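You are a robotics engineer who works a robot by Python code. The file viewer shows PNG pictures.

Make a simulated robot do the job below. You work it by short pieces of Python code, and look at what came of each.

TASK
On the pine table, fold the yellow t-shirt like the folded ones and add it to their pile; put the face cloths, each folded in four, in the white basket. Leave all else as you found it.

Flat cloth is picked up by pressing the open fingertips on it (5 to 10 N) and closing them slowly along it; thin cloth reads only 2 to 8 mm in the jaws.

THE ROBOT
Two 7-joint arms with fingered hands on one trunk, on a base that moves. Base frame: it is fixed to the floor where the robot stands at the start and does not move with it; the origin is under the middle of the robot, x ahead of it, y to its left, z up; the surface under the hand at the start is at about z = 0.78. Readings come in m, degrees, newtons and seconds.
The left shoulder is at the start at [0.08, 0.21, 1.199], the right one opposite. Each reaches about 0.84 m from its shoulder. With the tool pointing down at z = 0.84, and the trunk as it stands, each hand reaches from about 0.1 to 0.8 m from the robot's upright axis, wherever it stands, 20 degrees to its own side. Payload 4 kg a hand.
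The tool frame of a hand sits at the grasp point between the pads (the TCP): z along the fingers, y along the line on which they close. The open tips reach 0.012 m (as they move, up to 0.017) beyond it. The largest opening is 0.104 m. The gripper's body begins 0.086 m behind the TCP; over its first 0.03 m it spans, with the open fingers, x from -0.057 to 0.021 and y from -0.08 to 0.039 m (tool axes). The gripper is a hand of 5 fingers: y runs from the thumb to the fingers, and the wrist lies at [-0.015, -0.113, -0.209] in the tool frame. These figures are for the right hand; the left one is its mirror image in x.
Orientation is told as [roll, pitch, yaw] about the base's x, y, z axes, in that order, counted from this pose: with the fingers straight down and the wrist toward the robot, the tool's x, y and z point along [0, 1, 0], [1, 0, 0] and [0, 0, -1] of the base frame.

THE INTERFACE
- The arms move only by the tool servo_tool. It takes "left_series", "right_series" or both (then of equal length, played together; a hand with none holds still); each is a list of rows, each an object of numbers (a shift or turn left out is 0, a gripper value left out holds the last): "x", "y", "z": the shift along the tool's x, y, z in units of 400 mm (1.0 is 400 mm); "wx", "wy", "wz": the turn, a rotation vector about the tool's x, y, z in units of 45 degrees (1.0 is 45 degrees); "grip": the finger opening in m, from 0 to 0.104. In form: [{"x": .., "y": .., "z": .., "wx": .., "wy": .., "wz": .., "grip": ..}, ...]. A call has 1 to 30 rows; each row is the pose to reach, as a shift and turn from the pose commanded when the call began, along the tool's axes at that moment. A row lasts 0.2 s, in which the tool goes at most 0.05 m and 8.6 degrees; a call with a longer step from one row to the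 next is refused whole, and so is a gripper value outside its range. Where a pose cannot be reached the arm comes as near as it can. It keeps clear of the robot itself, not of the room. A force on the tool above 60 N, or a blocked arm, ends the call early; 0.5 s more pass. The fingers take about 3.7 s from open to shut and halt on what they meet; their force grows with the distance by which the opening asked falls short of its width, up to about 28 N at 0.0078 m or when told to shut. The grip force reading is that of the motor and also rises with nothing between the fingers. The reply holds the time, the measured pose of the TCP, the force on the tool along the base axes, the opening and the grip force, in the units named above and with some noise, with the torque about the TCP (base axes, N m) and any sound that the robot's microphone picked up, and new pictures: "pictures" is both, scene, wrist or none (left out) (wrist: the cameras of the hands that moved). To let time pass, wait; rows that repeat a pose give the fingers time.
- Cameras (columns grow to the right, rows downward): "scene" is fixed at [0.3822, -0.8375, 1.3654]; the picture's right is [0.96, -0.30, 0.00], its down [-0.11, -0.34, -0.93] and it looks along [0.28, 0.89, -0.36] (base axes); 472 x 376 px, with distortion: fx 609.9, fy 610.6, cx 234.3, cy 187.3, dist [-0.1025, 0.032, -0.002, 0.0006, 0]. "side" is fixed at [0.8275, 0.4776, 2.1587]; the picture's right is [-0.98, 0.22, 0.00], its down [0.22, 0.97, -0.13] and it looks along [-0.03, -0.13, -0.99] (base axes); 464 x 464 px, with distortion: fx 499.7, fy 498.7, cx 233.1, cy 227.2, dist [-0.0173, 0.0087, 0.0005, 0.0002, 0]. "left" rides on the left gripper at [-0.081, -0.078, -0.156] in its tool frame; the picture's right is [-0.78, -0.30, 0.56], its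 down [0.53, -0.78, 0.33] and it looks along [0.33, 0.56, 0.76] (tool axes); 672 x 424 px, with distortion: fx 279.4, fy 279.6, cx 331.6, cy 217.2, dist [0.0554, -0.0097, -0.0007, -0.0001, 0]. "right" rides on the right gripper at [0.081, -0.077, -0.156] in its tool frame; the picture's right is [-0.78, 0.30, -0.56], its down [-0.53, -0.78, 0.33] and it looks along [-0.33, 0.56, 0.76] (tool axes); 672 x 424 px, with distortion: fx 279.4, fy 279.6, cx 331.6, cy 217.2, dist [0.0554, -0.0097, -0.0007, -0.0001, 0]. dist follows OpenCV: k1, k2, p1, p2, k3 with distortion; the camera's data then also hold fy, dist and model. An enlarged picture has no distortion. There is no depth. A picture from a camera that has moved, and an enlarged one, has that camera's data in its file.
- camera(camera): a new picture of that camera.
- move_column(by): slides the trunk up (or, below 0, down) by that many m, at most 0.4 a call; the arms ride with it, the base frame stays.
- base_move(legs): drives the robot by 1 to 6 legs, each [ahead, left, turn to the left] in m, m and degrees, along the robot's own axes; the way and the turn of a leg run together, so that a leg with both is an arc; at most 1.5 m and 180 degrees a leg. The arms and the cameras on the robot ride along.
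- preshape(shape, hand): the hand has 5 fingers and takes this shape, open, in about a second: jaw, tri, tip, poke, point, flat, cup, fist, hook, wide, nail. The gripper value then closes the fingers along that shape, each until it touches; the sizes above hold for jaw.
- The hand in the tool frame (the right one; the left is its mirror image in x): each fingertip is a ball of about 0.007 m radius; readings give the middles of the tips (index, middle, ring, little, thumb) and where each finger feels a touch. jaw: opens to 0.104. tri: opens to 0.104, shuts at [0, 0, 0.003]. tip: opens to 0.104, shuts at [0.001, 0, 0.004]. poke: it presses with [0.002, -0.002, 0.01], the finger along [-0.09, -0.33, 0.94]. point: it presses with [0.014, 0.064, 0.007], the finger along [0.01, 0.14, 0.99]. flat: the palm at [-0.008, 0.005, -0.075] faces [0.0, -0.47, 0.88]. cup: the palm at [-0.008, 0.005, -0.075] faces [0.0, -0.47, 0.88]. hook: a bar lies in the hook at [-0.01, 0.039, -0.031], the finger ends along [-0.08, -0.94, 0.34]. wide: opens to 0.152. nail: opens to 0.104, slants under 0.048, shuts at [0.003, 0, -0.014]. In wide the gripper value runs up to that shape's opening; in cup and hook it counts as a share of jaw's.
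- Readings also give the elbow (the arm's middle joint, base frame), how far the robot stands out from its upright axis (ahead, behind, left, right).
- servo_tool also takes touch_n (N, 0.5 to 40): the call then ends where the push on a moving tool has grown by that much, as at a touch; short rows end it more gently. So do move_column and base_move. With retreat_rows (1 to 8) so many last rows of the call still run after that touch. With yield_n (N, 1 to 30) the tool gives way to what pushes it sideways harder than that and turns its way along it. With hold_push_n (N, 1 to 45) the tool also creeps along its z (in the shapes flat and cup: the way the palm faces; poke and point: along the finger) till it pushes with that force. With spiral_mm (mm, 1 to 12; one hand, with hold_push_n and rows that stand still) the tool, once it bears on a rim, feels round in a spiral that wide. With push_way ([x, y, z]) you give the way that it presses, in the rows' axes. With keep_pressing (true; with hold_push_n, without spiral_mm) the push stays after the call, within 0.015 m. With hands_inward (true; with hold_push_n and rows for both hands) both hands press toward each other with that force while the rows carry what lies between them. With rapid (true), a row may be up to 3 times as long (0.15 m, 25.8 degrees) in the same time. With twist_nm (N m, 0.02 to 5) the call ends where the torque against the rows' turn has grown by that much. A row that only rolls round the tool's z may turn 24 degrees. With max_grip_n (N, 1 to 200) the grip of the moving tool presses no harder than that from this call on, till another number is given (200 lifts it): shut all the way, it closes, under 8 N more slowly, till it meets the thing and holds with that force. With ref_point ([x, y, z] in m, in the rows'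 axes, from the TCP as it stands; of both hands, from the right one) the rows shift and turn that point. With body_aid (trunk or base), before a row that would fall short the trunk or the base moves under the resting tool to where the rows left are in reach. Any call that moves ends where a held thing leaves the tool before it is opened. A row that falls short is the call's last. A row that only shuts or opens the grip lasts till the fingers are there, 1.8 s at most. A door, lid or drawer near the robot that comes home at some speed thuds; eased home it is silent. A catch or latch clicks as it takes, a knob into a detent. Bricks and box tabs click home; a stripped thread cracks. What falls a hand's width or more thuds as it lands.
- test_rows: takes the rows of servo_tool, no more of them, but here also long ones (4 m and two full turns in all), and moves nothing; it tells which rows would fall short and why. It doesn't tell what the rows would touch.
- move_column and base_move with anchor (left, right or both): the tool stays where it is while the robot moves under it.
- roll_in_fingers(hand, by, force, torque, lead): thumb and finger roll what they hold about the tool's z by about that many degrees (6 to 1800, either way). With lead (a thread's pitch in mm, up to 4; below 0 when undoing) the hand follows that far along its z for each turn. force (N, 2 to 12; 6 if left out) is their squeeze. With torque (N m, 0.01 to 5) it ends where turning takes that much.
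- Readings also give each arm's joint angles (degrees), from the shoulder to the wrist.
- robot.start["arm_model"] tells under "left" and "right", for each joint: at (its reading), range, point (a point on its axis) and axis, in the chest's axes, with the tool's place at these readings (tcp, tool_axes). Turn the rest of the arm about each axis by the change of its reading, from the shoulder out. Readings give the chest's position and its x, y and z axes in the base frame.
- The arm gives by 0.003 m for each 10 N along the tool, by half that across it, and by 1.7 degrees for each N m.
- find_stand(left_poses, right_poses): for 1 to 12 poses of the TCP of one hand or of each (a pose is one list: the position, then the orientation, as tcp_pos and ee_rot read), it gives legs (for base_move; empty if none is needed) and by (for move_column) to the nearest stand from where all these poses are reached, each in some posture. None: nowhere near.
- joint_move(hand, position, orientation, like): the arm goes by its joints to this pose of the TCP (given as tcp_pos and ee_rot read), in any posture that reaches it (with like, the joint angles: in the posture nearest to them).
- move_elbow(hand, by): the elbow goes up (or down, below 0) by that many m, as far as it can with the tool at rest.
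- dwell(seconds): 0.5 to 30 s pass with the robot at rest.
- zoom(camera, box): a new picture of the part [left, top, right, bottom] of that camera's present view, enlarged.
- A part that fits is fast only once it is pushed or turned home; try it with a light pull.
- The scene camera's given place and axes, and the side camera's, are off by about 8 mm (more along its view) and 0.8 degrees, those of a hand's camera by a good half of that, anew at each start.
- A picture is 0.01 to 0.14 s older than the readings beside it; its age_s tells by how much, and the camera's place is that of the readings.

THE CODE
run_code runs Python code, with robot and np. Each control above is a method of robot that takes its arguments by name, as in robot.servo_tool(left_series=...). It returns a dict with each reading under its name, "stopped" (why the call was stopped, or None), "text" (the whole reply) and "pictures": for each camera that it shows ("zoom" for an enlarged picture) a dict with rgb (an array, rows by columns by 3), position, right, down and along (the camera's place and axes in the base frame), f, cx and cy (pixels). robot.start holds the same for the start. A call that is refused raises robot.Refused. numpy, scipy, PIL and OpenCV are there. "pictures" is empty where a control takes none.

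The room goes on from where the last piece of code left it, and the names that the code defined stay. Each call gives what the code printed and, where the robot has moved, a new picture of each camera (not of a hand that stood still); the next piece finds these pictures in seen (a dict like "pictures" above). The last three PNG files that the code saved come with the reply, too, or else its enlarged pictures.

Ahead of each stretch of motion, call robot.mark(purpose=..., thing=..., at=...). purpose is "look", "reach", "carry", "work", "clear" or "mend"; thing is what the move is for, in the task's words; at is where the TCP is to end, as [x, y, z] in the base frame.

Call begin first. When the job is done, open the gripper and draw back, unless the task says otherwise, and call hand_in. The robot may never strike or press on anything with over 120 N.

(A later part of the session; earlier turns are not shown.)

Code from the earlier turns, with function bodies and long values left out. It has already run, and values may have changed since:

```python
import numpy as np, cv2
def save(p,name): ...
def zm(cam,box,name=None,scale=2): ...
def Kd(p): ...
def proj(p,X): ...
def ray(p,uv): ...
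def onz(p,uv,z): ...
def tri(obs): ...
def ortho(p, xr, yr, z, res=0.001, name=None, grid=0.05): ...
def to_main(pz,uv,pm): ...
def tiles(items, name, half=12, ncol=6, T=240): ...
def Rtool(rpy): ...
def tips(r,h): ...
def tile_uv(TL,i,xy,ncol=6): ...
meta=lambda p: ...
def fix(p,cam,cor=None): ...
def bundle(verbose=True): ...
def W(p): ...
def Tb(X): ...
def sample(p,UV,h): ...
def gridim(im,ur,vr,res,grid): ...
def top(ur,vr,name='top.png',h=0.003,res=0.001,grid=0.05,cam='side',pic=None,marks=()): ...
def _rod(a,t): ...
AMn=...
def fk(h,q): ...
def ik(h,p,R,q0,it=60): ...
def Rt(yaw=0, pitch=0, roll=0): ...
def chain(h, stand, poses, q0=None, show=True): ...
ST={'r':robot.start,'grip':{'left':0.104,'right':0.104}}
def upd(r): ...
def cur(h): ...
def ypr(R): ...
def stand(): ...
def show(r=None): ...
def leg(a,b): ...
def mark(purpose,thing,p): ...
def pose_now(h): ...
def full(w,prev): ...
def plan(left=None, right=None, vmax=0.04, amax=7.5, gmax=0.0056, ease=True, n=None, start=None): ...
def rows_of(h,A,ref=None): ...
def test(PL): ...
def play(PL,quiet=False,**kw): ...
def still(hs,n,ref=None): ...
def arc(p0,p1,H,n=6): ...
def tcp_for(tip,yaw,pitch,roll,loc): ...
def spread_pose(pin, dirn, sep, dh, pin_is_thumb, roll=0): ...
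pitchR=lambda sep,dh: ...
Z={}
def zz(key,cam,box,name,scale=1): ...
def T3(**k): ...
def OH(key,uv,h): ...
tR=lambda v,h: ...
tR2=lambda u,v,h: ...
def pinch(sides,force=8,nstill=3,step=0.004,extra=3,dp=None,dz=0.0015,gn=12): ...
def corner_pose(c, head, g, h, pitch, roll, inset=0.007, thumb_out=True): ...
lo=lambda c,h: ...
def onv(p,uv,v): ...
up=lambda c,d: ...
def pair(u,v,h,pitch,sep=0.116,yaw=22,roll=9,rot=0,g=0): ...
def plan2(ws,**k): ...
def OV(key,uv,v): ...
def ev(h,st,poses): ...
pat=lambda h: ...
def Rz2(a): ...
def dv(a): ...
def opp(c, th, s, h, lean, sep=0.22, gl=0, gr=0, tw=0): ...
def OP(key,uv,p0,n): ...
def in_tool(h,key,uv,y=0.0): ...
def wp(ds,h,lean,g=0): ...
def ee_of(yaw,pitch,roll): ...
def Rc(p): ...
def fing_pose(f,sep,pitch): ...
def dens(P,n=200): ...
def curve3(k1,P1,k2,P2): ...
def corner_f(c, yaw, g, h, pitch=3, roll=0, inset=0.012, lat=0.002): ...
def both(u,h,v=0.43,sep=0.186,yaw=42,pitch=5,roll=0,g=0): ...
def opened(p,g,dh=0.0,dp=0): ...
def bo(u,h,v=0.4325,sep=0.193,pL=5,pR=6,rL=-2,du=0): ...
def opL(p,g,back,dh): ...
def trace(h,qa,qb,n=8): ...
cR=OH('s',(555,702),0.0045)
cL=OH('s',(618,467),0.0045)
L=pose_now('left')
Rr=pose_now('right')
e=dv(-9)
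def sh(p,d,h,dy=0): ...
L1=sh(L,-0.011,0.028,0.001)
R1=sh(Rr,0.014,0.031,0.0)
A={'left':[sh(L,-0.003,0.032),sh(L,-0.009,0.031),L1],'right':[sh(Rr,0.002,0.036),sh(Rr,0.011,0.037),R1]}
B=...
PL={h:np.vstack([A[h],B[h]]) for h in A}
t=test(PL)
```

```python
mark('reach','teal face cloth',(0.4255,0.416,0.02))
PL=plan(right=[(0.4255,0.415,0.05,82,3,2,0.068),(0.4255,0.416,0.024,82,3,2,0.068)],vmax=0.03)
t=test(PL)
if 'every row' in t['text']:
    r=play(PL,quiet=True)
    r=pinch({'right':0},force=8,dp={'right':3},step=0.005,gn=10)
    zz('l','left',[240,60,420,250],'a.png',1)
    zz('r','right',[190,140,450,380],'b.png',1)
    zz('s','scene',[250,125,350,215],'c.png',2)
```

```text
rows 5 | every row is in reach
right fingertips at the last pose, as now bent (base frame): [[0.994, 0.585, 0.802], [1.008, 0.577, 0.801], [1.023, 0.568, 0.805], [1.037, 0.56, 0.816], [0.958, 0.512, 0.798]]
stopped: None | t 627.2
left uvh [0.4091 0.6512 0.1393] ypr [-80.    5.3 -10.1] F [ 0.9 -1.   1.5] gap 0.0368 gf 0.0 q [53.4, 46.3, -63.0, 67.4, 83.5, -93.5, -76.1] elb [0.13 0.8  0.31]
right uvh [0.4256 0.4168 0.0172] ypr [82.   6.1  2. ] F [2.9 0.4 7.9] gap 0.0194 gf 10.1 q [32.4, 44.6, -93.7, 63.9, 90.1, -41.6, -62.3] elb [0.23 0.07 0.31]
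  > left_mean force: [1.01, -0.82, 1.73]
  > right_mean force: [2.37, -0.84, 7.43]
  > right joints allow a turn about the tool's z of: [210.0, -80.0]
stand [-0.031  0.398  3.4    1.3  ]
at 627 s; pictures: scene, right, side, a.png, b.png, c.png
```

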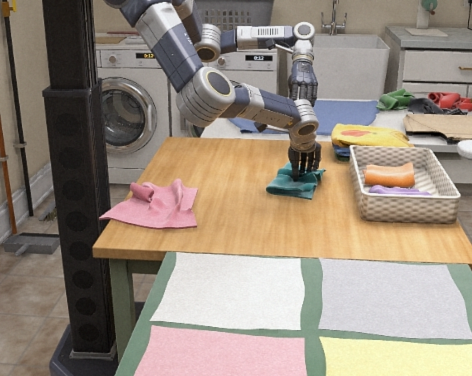

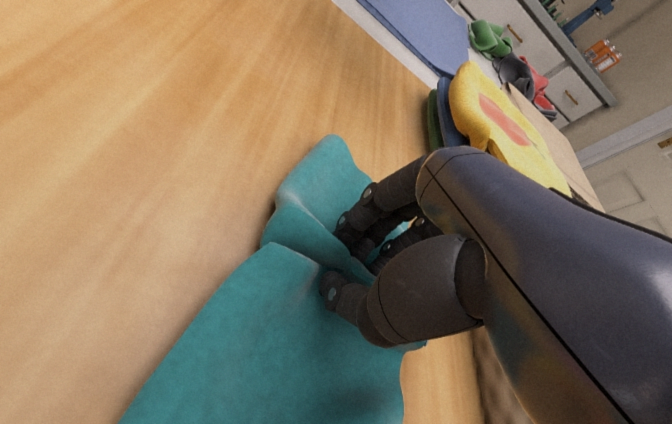

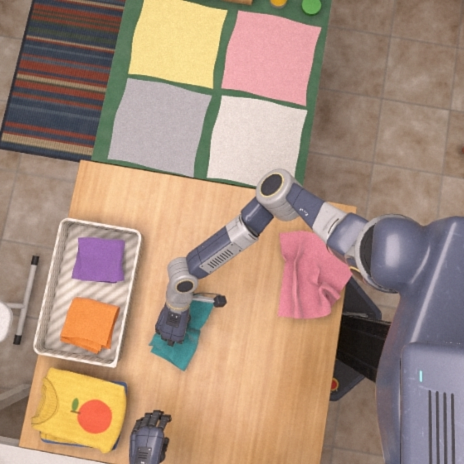

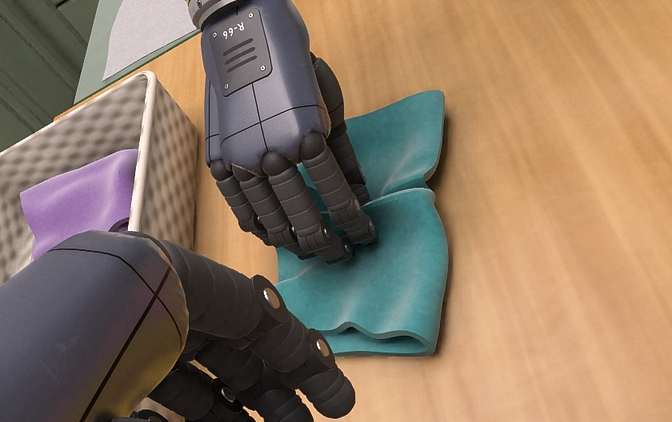

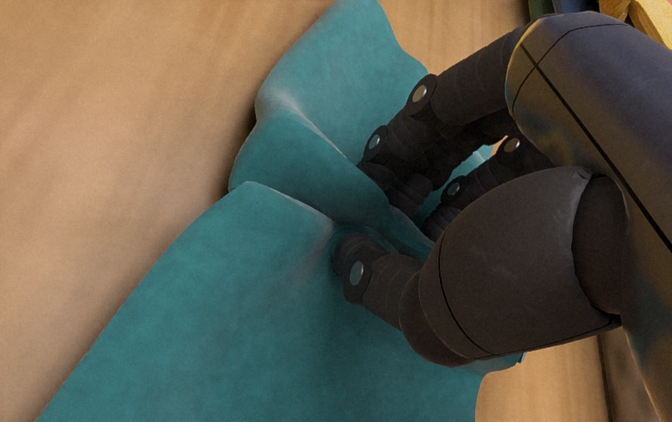

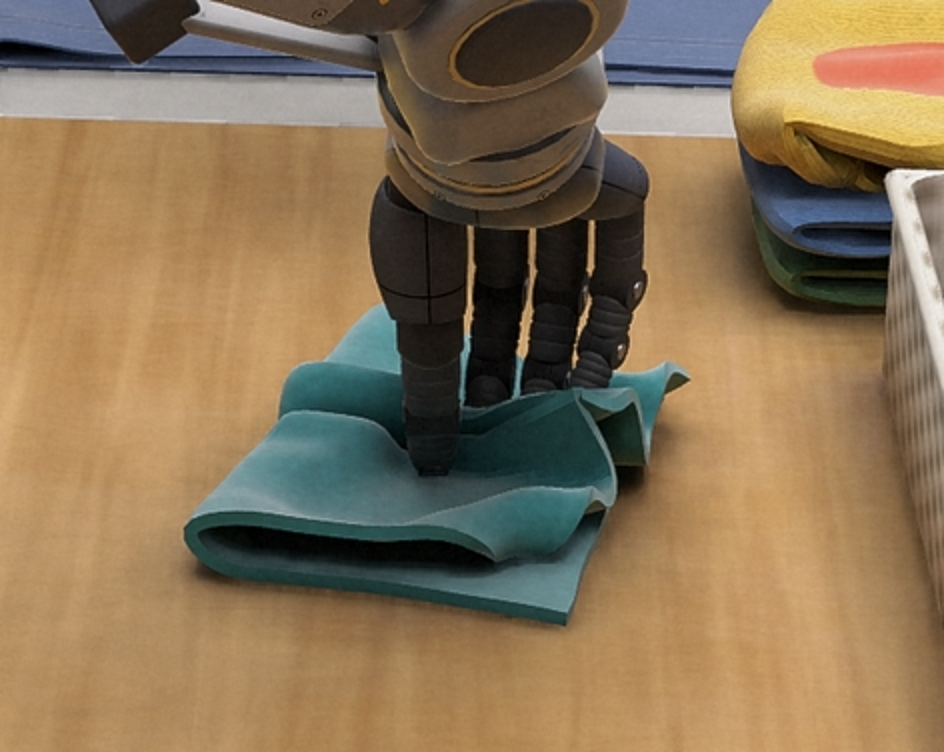

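```python
mark('carry','teal face cloth',(0.65,0.275,0.09))
PL=plan(right=[(0.426,0.416,0.075,82,4,1,0)],vmax=0.022)
r=play(PL,max_grip_n=10)
zz('l','left',[240,30,440,250],'a.png',1)
zz('r','right',[190,140,450,400],'b.png',1)
zz('s','scene',[250,115,350,215],'c.png',2)
```

```text
stopped: None | t 628.8
left uvh [0.4094 0.6513 0.1392] ypr [-80.    5.3 -10.1] F [ 1.1 -0.5  2.1] gap 0.0368 gf 0.0 q [53.4, 46.3, -63.0, 67.4, 83.5, -93.5, -76.1] elb [0.13 0.8  0.31]
right uvh [0.4258 0.4158 0.0724] ypr [82.1  3.7  1.1] F [1.8 0.  0.2] gap 0.0123 gf 10.1 q [34.6, 51.7, -96.2, 75.0, 84.0, -44.3, -47.5] elb [0.25 0.05 0.34]
  > right joints allow a turn about the tool's z of: [220.0, -130.0]
stand [-0.032  0.398  3.4    1.3  ]
at 629 s; pictures: scene, right, side, a.png, b.png, c.png
```

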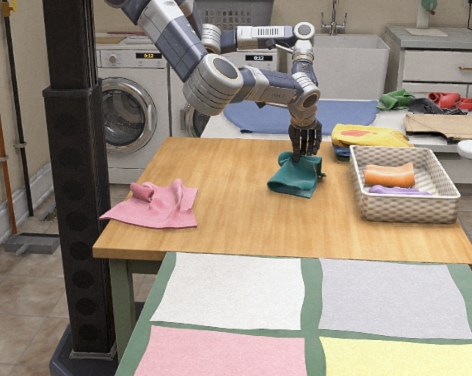

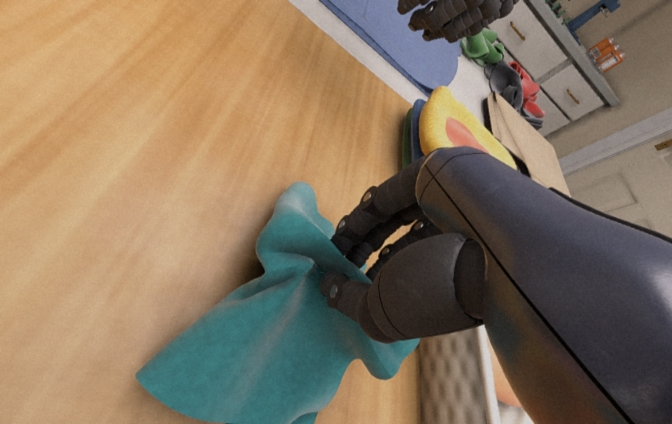

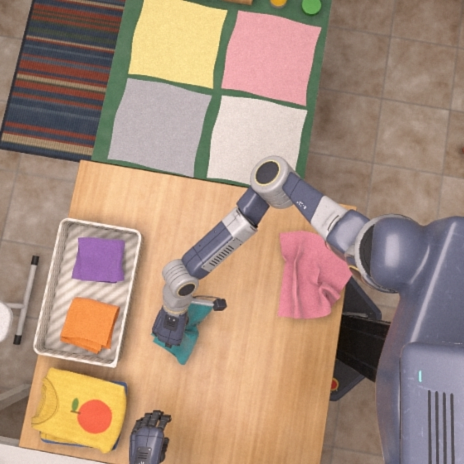

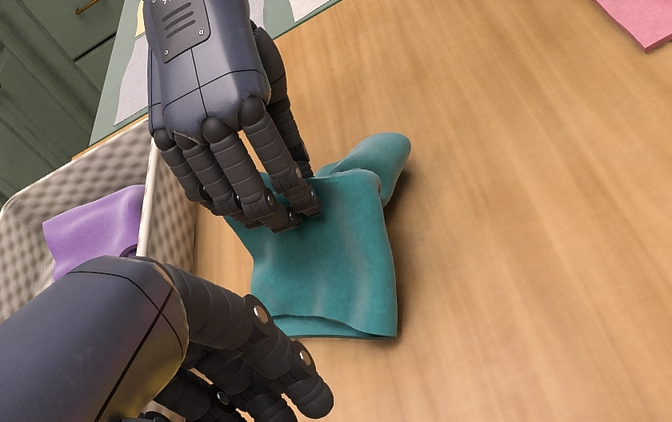

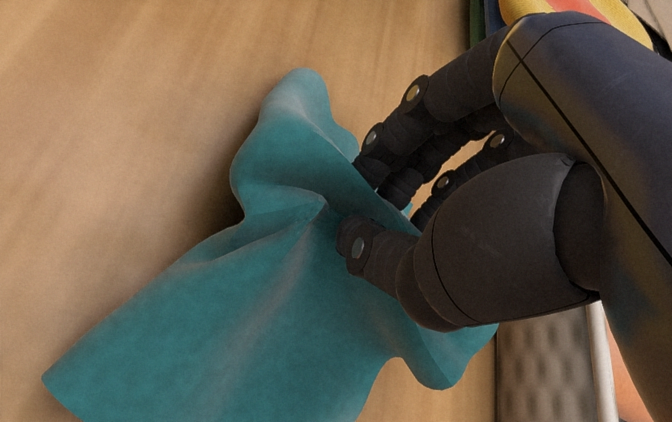

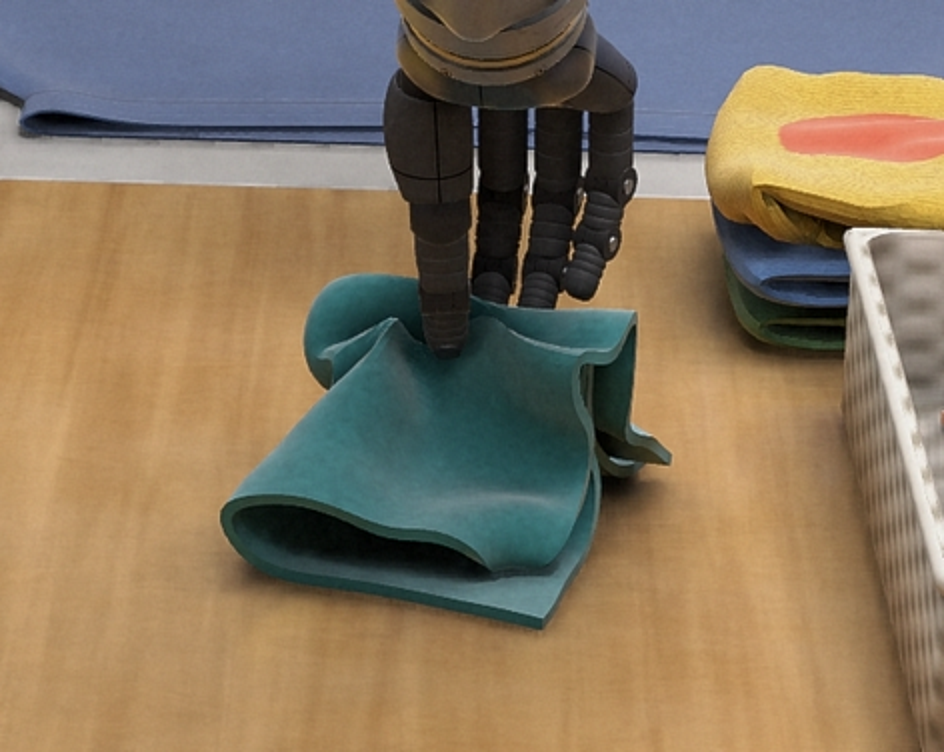

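```python
PL=plan(right=[(0.435,0.41,0.145,75,4,0,0),(0.47,0.37,0.205,48,7,0,0),(0.55,0.305,0.23,14,11,0,0),(0.66,0.277,0.225,0,15,0,0)],vmax=0.03)
t=test(PL)
if 'every row' in t['text']:
    r=play(PL,max_grip_n=10)
    zz('l','left',[90,40,290,200],'a.png',1)
    zz('r','right',[170,160,450,424],'b.png',1)
    zz('s','scene',[355,85,455,200],'c.png',2)
```

```text
rows 17 | every row is in reach
right fingertips at the last pose, as now bent (base frame): [[1.156, 0.329, 1.005], [1.151, 0.313, 1.005], [1.14, 0.3, 1.006], [1.132, 0.287, 1.019], [1.133, 0.333, 1.001]]
stopped: None | t 632.9
left uvh [0.4094 0.651  0.1393] ypr [-80.    5.3 -10.1] F [ 1.3 -0.5  1.3] gap 0.0368 gf 0.0 q [53.5, 46.2, -63.0, 67.5, 83.4, -93.5, -76.1] elb [0.13 0.8  0.31]
right uvh [0.6601 0.2771 0.2255] ypr [-0.1 15.   0.4] F [1.1 0.8 1.2] gap 0.0118 gf 10.4 q [30.7, 59.6, -74.2, 73.5, 18.8, -56.4, 50.7] elb [0.28 0.06 0.36]
  > right joints allow a turn about the tool's z of: [100.0, -100.0]
stand [-0.032  0.398  3.4    1.3  ]
at 634 s; pictures: scene, right, side, a.png, b.png, c.png
```

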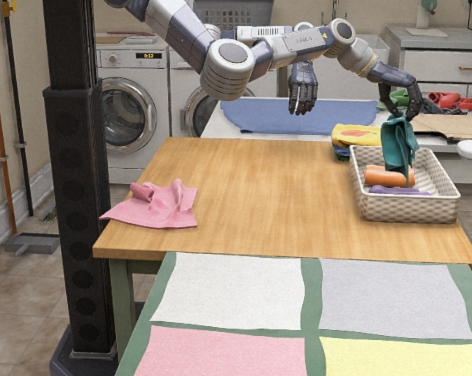

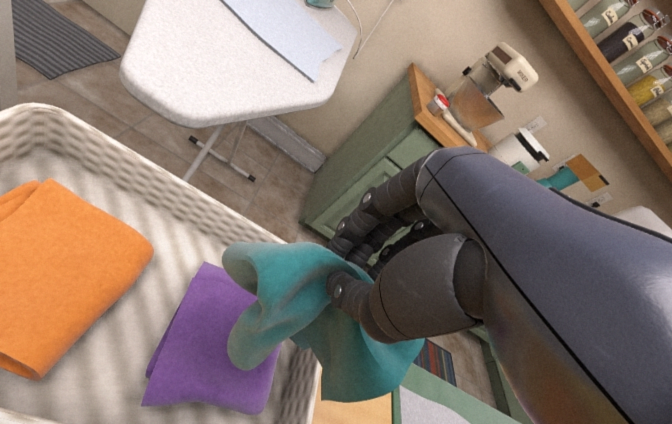

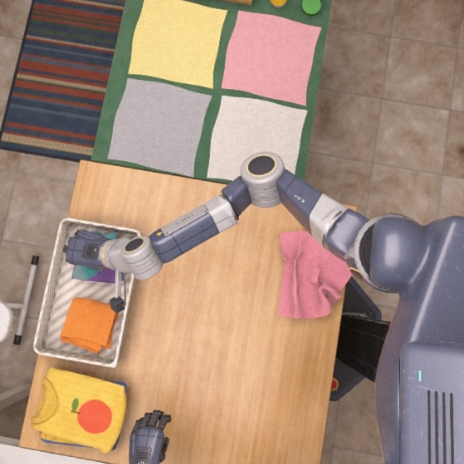

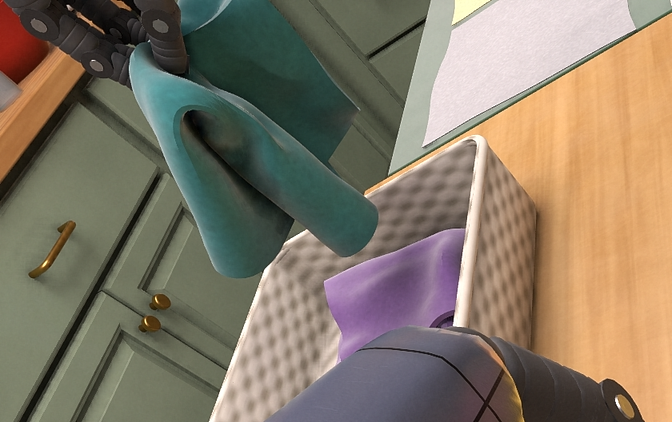

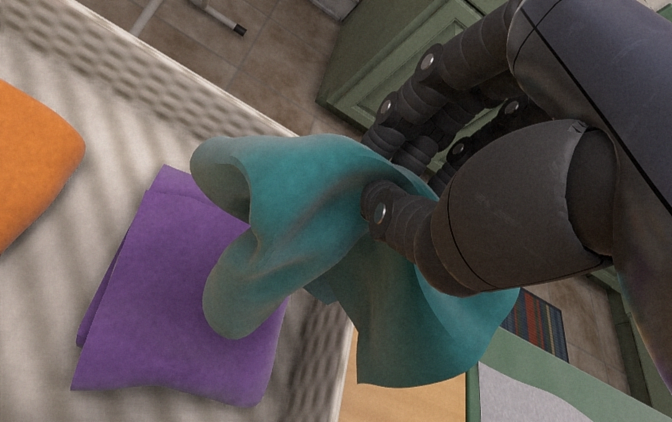

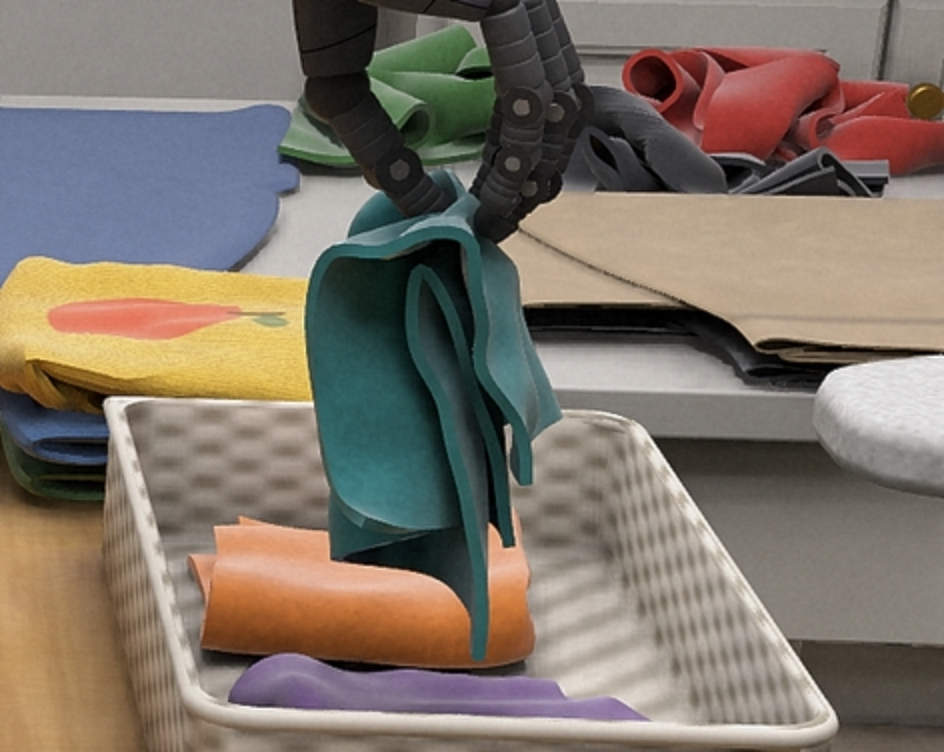

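```python
import inspect
print(pose_now('right'),pose_now('left'))
```

```text
[ 0.66012958  0.27706119  0.2255     -0.1        15.          0.4
  0.        ] [ 4.09401264e-01  6.51033774e-01  1.39300000e-01 -8.00000000e+01
  5.30000000e+00 -1.01000000e+01  3.60000000e-02]
at 634 s; pictures: none, as the robot has not moved
```

```python
zz('s','scene',[350,80,470,210],'s.png')
zz('l','left',[200,60,560,400],'l.png')
zz('r','right',[150,100,550,424],'r.png')
for k in 'slr': print(k,Z[k][0]['rgb'].shape)
```

```text
s (376, 472, 3)
l (422, 672, 3)
r (422, 672, 3)
at 634 s; pictures: s.png, l.png, r.png
```

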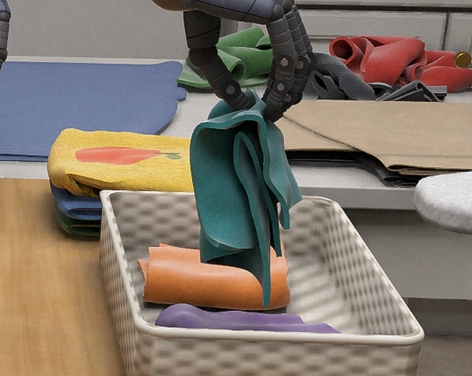

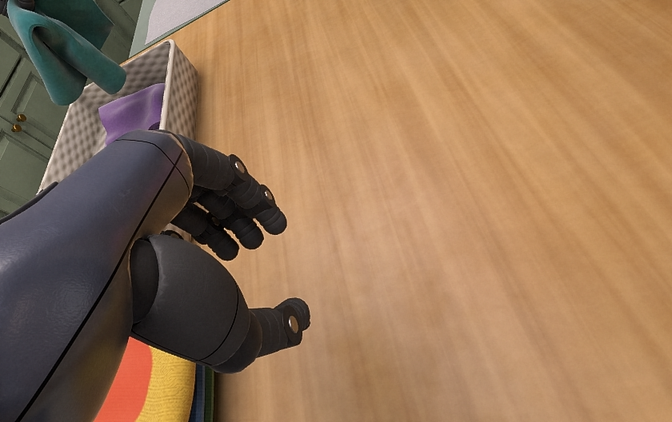

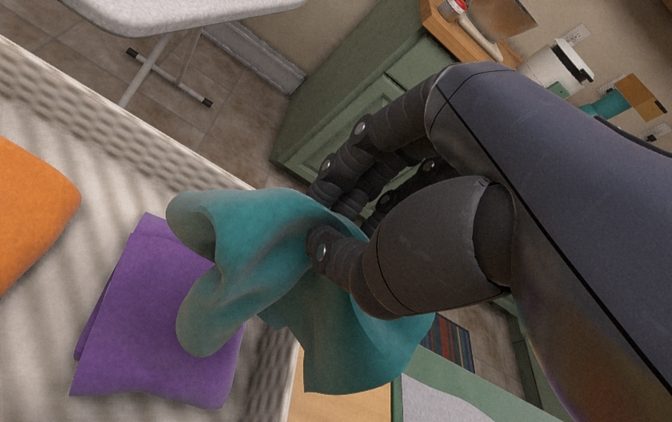

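```python
zz('s','scene',[395,108,450,190],'s.png',2)
zz('r','right',[225,225,445,400],'r.png',1.5)
zz('t','side',[190,120,330,260],'t.png',1.5)
print(proj(Z['t'][0],W(np.array([[0.66,0.277,0.2]]))))
```

```text
Traceback (most recent call last):
  File "code229", line 2, in <module>
    zz('r','right',[225,225,445,400],'r.png',1.5)
    ~~^^^^^^^^^^^^^^^^^^^^^^^^^^^^^^^^^^^^^^^^^^^
  File "code29", line 11, in zz
    Z[key]=(fix(zm(cam,box,name,scale),cam),scale); return Z[key][0]
                ~~^^^^^^^^^^^^^^^^^^^^
  File "code2", line 6, in zm
    im=im.resize((im.width*scale,im.height*scale),Image.BICUBIC); im.save(name)
TypeError: 'float' object cannot be interpreted as an integer
at 634 s; pictures: s.png
```

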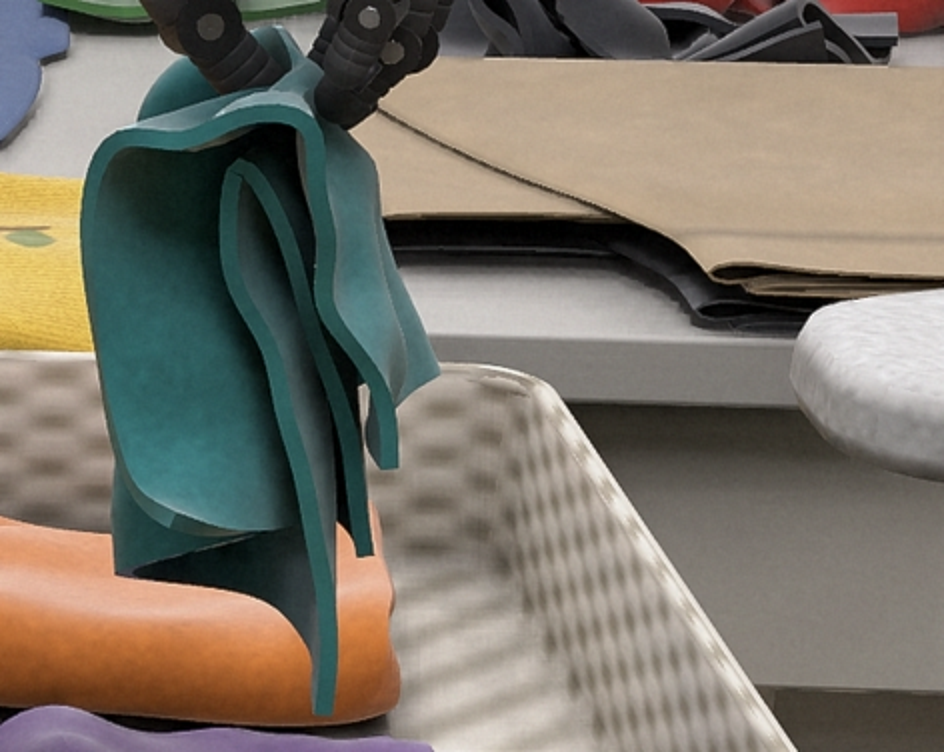

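```python
pm=fix(robot.camera(camera='side')['pictures']['side'],'side'); c=proj(pm,W(np.array([[0.66,0.277,0.18]])))[0]; print(c)
zz('r','right',[215,225,445,400],'r.png',2)
zz('t','side',[int(c[0]-45),int(c[1]-40),int(c[0]+45),int(c[1]+40)],'t.png',2)
zz('l','left',[170,60,310,220],'l.png',1)
```

```text
[ 90.43213891 259.20926757]
at 634 s; pictures: r.png, t.png, l.png
```

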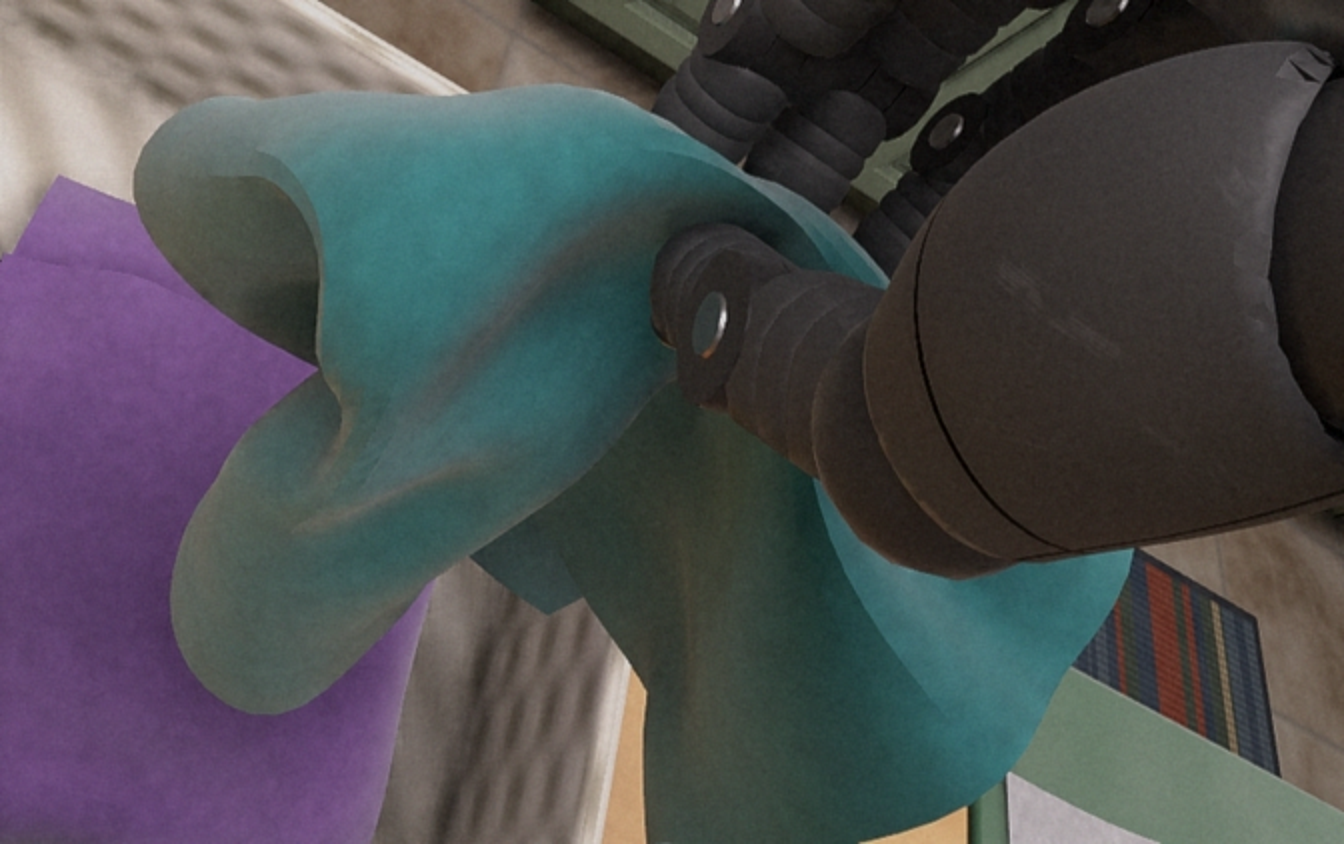

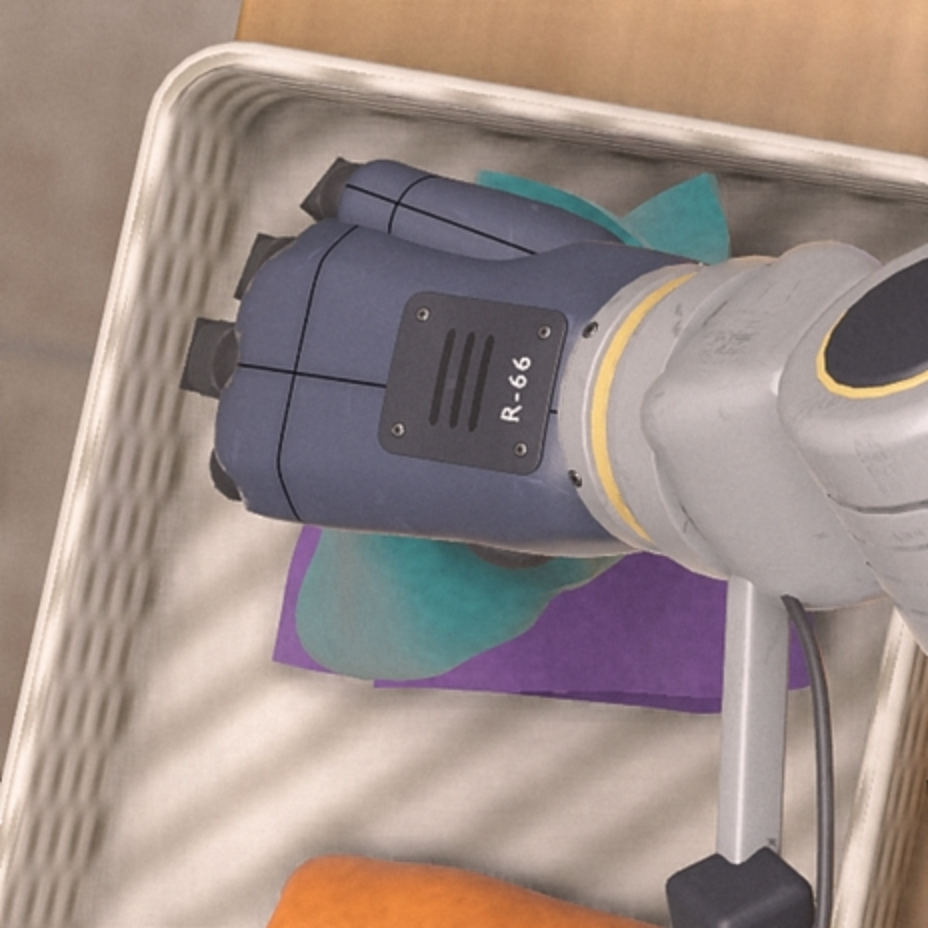

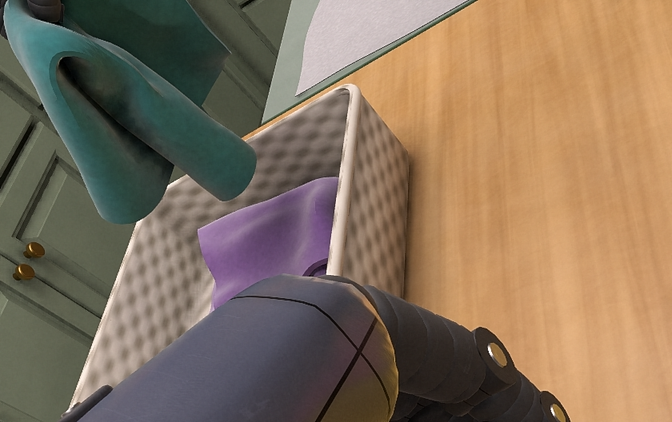

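```python
tcp=pose_now('right')[:3]
def D(x): print('   d from TCP',np.linalg.norm(x-tcp).round(3),(x-tcp).round(3))
print('ply1'); D(T3(s=(168,520),t=(710,175),l=(232,53)))
print('ply2'); D(T3(s=(322,713),r=(548,612)))
print('ply4'); D(T3(s=(388,467),t=(478,172)))
print('ply3 at v .22'); D(OV('s',(365,555),0.215))
print('spine near'); D(T3(l=(243,185),r=(225,690)))
print('spine far'); D(T3(l=(125,222),r=(165,140)))
```

```text
ply1
[0.6282 0.1966 0.1339] [np.float64(0.0023), np.float64(0.0015), np.float64(0.0029)]
   d from TCP 0.126 [-0.032 -0.08  -0.092]
ply2
[0.6713 0.2083 0.0824] [np.float64(0.0014), np.float64(0.0014)]
   d from TCP 0.159 [ 0.011 -0.069 -0.143]
ply4
[0.6813 0.2058 0.1487] [np.float64(0.0003), np.float64(0.0003)]
   d from TCP 0.107 [ 0.021 -0.071 -0.077]
ply3 at v .22
   d from TCP 0.122 [ 0.02  -0.062 -0.103]
spine near
[0.6392 0.2744 0.0858] [np.float64(0.0077), np.float64(0.0077)]
   d from TCP 0.141 [-0.021 -0.003 -0.14 ]
spine far
[0.6952 0.3284 0.126 ] [np.float64(0.0021), np.float64(0.0021)]
   d from TCP 0.117 [ 0.035  0.051 -0.1  ]
at 634 s; pictures: none, as the robot has not moved
```

```python
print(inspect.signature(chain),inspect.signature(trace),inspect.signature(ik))
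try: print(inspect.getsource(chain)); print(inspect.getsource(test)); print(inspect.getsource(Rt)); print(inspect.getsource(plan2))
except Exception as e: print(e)
for yaw in (130,150,165,180):
    PL=plan(right=[(0.58,0.28,0.29,30,10,0,0),(0.42,0.30,0.32,yaw,0,0,0)])
    print(yaw,len(PL['right']),test(PL)['text'][:300] if len(PL['right'])<=30 else 'long')
print(ST['r']['right_joints'] if 'right_joints' in ST['r'] else [k for k in ST['r'].keys()])
```

```text
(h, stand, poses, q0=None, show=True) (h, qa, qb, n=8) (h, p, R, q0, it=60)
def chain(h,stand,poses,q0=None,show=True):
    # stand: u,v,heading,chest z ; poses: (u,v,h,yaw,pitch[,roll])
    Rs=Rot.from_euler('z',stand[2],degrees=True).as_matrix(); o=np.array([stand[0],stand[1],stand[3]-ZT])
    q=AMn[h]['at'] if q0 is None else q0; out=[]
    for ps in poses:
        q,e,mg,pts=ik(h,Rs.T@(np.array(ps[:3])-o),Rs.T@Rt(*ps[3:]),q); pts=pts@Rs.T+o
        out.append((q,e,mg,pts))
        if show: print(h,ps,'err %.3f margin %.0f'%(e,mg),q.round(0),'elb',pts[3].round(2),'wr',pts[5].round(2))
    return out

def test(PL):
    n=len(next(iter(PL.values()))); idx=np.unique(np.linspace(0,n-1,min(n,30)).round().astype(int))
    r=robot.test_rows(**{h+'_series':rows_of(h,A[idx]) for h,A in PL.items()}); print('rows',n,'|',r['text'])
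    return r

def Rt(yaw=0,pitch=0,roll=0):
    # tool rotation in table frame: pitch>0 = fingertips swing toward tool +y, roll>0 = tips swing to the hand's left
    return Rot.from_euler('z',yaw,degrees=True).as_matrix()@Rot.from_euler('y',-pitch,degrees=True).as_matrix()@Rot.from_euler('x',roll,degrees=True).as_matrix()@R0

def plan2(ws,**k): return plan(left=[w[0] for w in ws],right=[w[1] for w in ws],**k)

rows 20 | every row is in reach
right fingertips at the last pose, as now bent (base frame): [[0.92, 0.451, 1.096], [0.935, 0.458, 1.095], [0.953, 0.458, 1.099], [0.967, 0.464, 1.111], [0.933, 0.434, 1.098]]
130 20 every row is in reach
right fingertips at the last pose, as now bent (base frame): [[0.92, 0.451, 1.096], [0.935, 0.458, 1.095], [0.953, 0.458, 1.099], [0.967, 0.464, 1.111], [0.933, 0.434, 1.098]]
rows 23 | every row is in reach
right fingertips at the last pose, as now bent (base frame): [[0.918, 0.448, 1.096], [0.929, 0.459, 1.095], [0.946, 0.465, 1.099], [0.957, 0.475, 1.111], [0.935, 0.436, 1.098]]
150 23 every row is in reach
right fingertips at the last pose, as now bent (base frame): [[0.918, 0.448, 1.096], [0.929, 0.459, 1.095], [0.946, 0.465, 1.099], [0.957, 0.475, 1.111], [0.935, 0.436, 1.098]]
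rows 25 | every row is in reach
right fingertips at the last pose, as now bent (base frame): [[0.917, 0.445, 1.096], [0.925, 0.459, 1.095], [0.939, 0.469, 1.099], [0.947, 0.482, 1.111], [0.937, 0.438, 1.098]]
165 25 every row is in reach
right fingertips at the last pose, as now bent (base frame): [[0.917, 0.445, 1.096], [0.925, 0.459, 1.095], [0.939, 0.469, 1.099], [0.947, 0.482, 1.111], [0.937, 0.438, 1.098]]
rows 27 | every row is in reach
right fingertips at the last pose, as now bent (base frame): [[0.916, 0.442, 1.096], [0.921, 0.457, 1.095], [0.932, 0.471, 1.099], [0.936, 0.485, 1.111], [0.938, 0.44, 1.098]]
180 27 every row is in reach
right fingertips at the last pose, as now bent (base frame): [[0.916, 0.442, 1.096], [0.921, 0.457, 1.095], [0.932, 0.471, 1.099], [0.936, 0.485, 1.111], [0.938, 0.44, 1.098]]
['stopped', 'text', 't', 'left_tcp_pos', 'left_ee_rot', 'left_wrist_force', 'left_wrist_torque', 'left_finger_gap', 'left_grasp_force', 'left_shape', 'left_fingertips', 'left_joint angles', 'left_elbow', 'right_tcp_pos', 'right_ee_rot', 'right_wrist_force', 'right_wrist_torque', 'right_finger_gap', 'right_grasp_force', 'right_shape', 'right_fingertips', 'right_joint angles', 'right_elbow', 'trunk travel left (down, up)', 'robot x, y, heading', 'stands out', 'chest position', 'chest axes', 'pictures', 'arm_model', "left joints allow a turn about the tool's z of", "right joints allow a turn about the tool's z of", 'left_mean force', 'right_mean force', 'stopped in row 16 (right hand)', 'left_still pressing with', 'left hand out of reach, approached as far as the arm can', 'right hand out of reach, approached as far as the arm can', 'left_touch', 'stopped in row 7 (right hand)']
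at 634 s; pictures: scene, side
```

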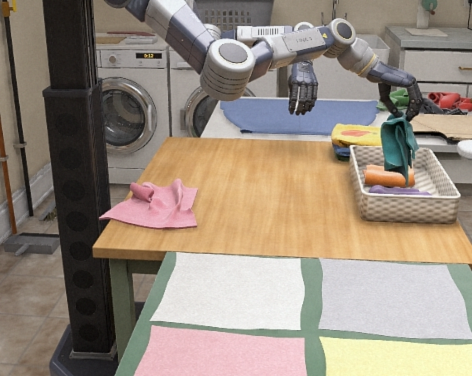

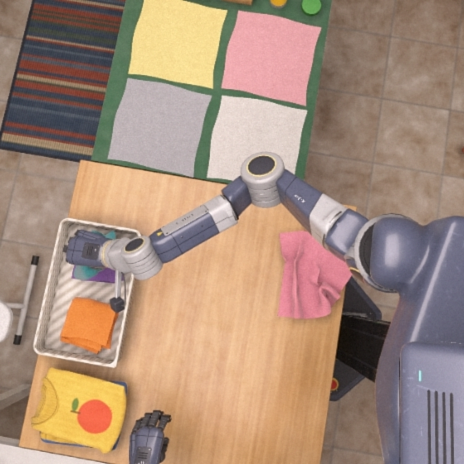

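```python
S=stand() ; print(S)
r=ST['r']; print(r['left_joint angles'],r['right_joint angles'])
st=(-0.032,0.398,3.4,1.30)
chain('left',st,[(0.409,0.651,0.139,-80,5,-10),(0.41,0.58,0.19,-50,3,-45),(0.42,0.47,0.21,-15,0,-85),(0.40,0.36,0.20,-15,0,-88),(0.42,0.42,0.36,-10,0,-50),(0.42,0.46,0.39,-5,0,-25)],q0=np.array(r['left_joint angles']))
chain('right',st,[(0.66,0.277,0.2255,0,15,0),(0.58,0.28,0.29,30,12,0),(0.48,0.29,0.32,100,10,0),(0.40,0.30,0.33,165,10,0),(0.40,0.29,0.30,150,5,0),(0.40,0.22,0.25,70,0,40),(0.42,0.33,0.17,10,0,85)],q0=np.array(r['right_joint angles']))
print(AMn['left'].get('range'),AMn['right'].get('range'))
```

```text
(np.float64(-0.031566094423686984), np.float64(0.39778559763123), 3.3999999999999986, 1.3003)
[53.5, 46.2, -63.0, 67.5, 83.4, -93.5, -76.1] [30.7, 59.6, -74.2, 73.5, 18.8, -56.4, 50.7]
left (0.409, 0.651, 0.139, -80, 5, -10) err 0.000 margin 31 [ 56.  55. -79.  67.  97. -84. -76.] elb [0.14 0.83 0.34] wr [0.44 0.79 0.33]
left (0.41, 0.58, 0.19, -50, 3, -45) err 0.000 margin 28 [ 50.  51. -70.  62. 105. -87. -36.] elb [0.16 0.81 0.33] wr [0.45 0.77 0.32]
left (0.42, 0.47, 0.21, -15, 0, -85) err 0.000 margin 42 [ 49.  16. -49.  72. 100. -73.  -9.] elb [0.07 0.68 0.23] wr [0.36 0.7  0.21]
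left (0.4, 0.36, 0.2, -15, 0, -88) err 0.000 margin 56 [ 31.   8. -44.  75. 100. -59. -11.] elb [0.05 0.64 0.22] wr [0.34 0.59 0.19]
left (0.42, 0.42, 0.36, -10, 0, -50) err 0.000 margin 36 [ 41.  43. -60. 111.  63. -69.  48.] elb [0.16 0.76 0.3 ] wr [0.34 0.61 0.48]
left (0.42, 0.46, 0.39, -5, 0, -25) err 0.000 margin 32 [ 43.  81. -72. 115.  67. -73.  70.] elb [0.22 0.84 0.47] wr [0.32 0.57 0.57]
right (0.66, 0.277, 0.2255, 0, 15, 0) err 0.000 margin 57 [ 29.  55. -67.  72.  16. -58.  45.] elb [0.27 0.07 0.34] wr [0.5  0.26 0.4 ]
right (0.58, 0.28, 0.29, 30, 12, 0) err 0.000 margin 55 [ 45.  60. -67.  89.  52. -60.   7.] elb [0.24 0.01 0.36] wr [0.45 0.19 0.47]
right (0.48, 0.29, 0.32, 100, 10, 0) err 0.000 margin 27 [ 41.  73. -68.  71. 110. -88. -68.] elb [0.27 0.   0.42] wr [0.52 0.15 0.51]
right (0.4, 0.3, 0.33, 165, 10, 0) err 0.000 margin 0 [  24.   89.  -89.   61.  130. -115. -115.] elb [0.33 0.07 0.51] wr [0.55 0.28 0.52]
right (0.4, 0.29, 0.3, 150, 5, 0) err 0.000 margin 11 [  33.   84.  -86.   71.  123. -104. -103.] elb [0.31 0.03 0.49] wr [0.52 0.24 0.5 ]
right (0.4, 0.22, 0.25, 70, 0, 40) err 0.000 margin 21 [ 54.  65. -80.  68. 116. -94. -39.] elb [ 0.21 -0.03  0.39] wr [0.5  0.06 0.4 ]
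right (0.42, 0.33, 0.17, 10, 0, 85) err 0.000 margin 39 [ 60.   6. -44.  73.  93. -76. -15.] elb [0.06 0.17 0.22] wr [0.34 0.1  0.17]
None None
at 634 s; pictures: none, as the robot has not moved
```

```python
chain('right',st,[(0.48,0.29,0.32,100,8,0),(0.39,0.29,0.33,158,2,0)],q0=np.array([41,73,-68,71,110,-88,-68.]))
PL=plan(right=[(0.60,0.28,0.275,22,13,0,0),(0.48,0.29,0.32,95,8,0,0),(0.39,0.29,0.33,158,2,0,0)],
        left=[(0.41,0.625,0.16,-68,4,-24,0.038),(0.41,0.55,0.195,-42,2,-58,0.042),(0.415,0.46,0.205,-20,0,-86,0.046)],vmax=0.03,amax=6.5)
t=test(PL)
if 'every row' in t['text']:
    mark('mend','teal face cloth',(0.39,0.29,0.33))
    r=play(PL)
    upd(robot.dwell(seconds=0.6))
    zz('s','scene',[255,70,345,180],'s.png',2); zz('l','left',[222,100,502,380],'l.png',2)
```

```text
right (0.48, 0.29, 0.32, 100, 8, 0) err 0.000 margin 27 [ 41.  74. -69.  72. 110. -88. -67.] elb [0.27 0.   0.43] wr [0.52 0.15 0.51]
right (0.39, 0.29, 0.33, 158, 2, 0) err 0.000 margin 8 [  32.   89.  -86.   74.  126. -107. -106.] elb [0.31 0.03 0.52] wr [0.51 0.26 0.54]
rows 27 | every row is in reach
left fingertips at the last pose, as now bent (base frame): [[1.001, 0.57, 0.99], [1.002, 0.571, 0.973], [1.006, 0.574, 0.957], [1.015, 0.583, 0.942], [0.964, 0.606, 0.984]]
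right fingertips at the last pose, as now bent (base frame): [[0.885, 0.448, 1.106], [0.895, 0.461, 1.105], [0.911, 0.47, 1.109], [0.921, 0.481, 1.121], [0.905, 0.439, 1.108]]
stopped: None | t 639.9
left uvh [0.4155 0.4592 0.2041] ypr [-20.2   0.3 -85.8] F [ 2.9 -1.2 -0.5] gap 0.0448 gf 0.1 q [46.7, 19.6, -51.7, 68.2, 104.5, -75.2, -11.4] elb [0.08 0.69 0.23]
right uvh [0.3897 0.2892 0.3294] ypr [158.3   1.9   0. ] F [ 3.  -1.5  1.4] gap 0.0072 gf 9.9 q [32.1, 89.8, -86.3, 75.1, 126.1, -106.3, -105.4] elb [0.31 0.03 0.52]
  > left joints allow a turn about the tool's z of: [60.0, -140.0]
  > right joints allow a turn about the tool's z of: [90.0, -80.0]
stand [-0.032  0.398  3.4    1.3  ]
at 641 s; pictures: scene, right, left, side, s.png, l.png
```

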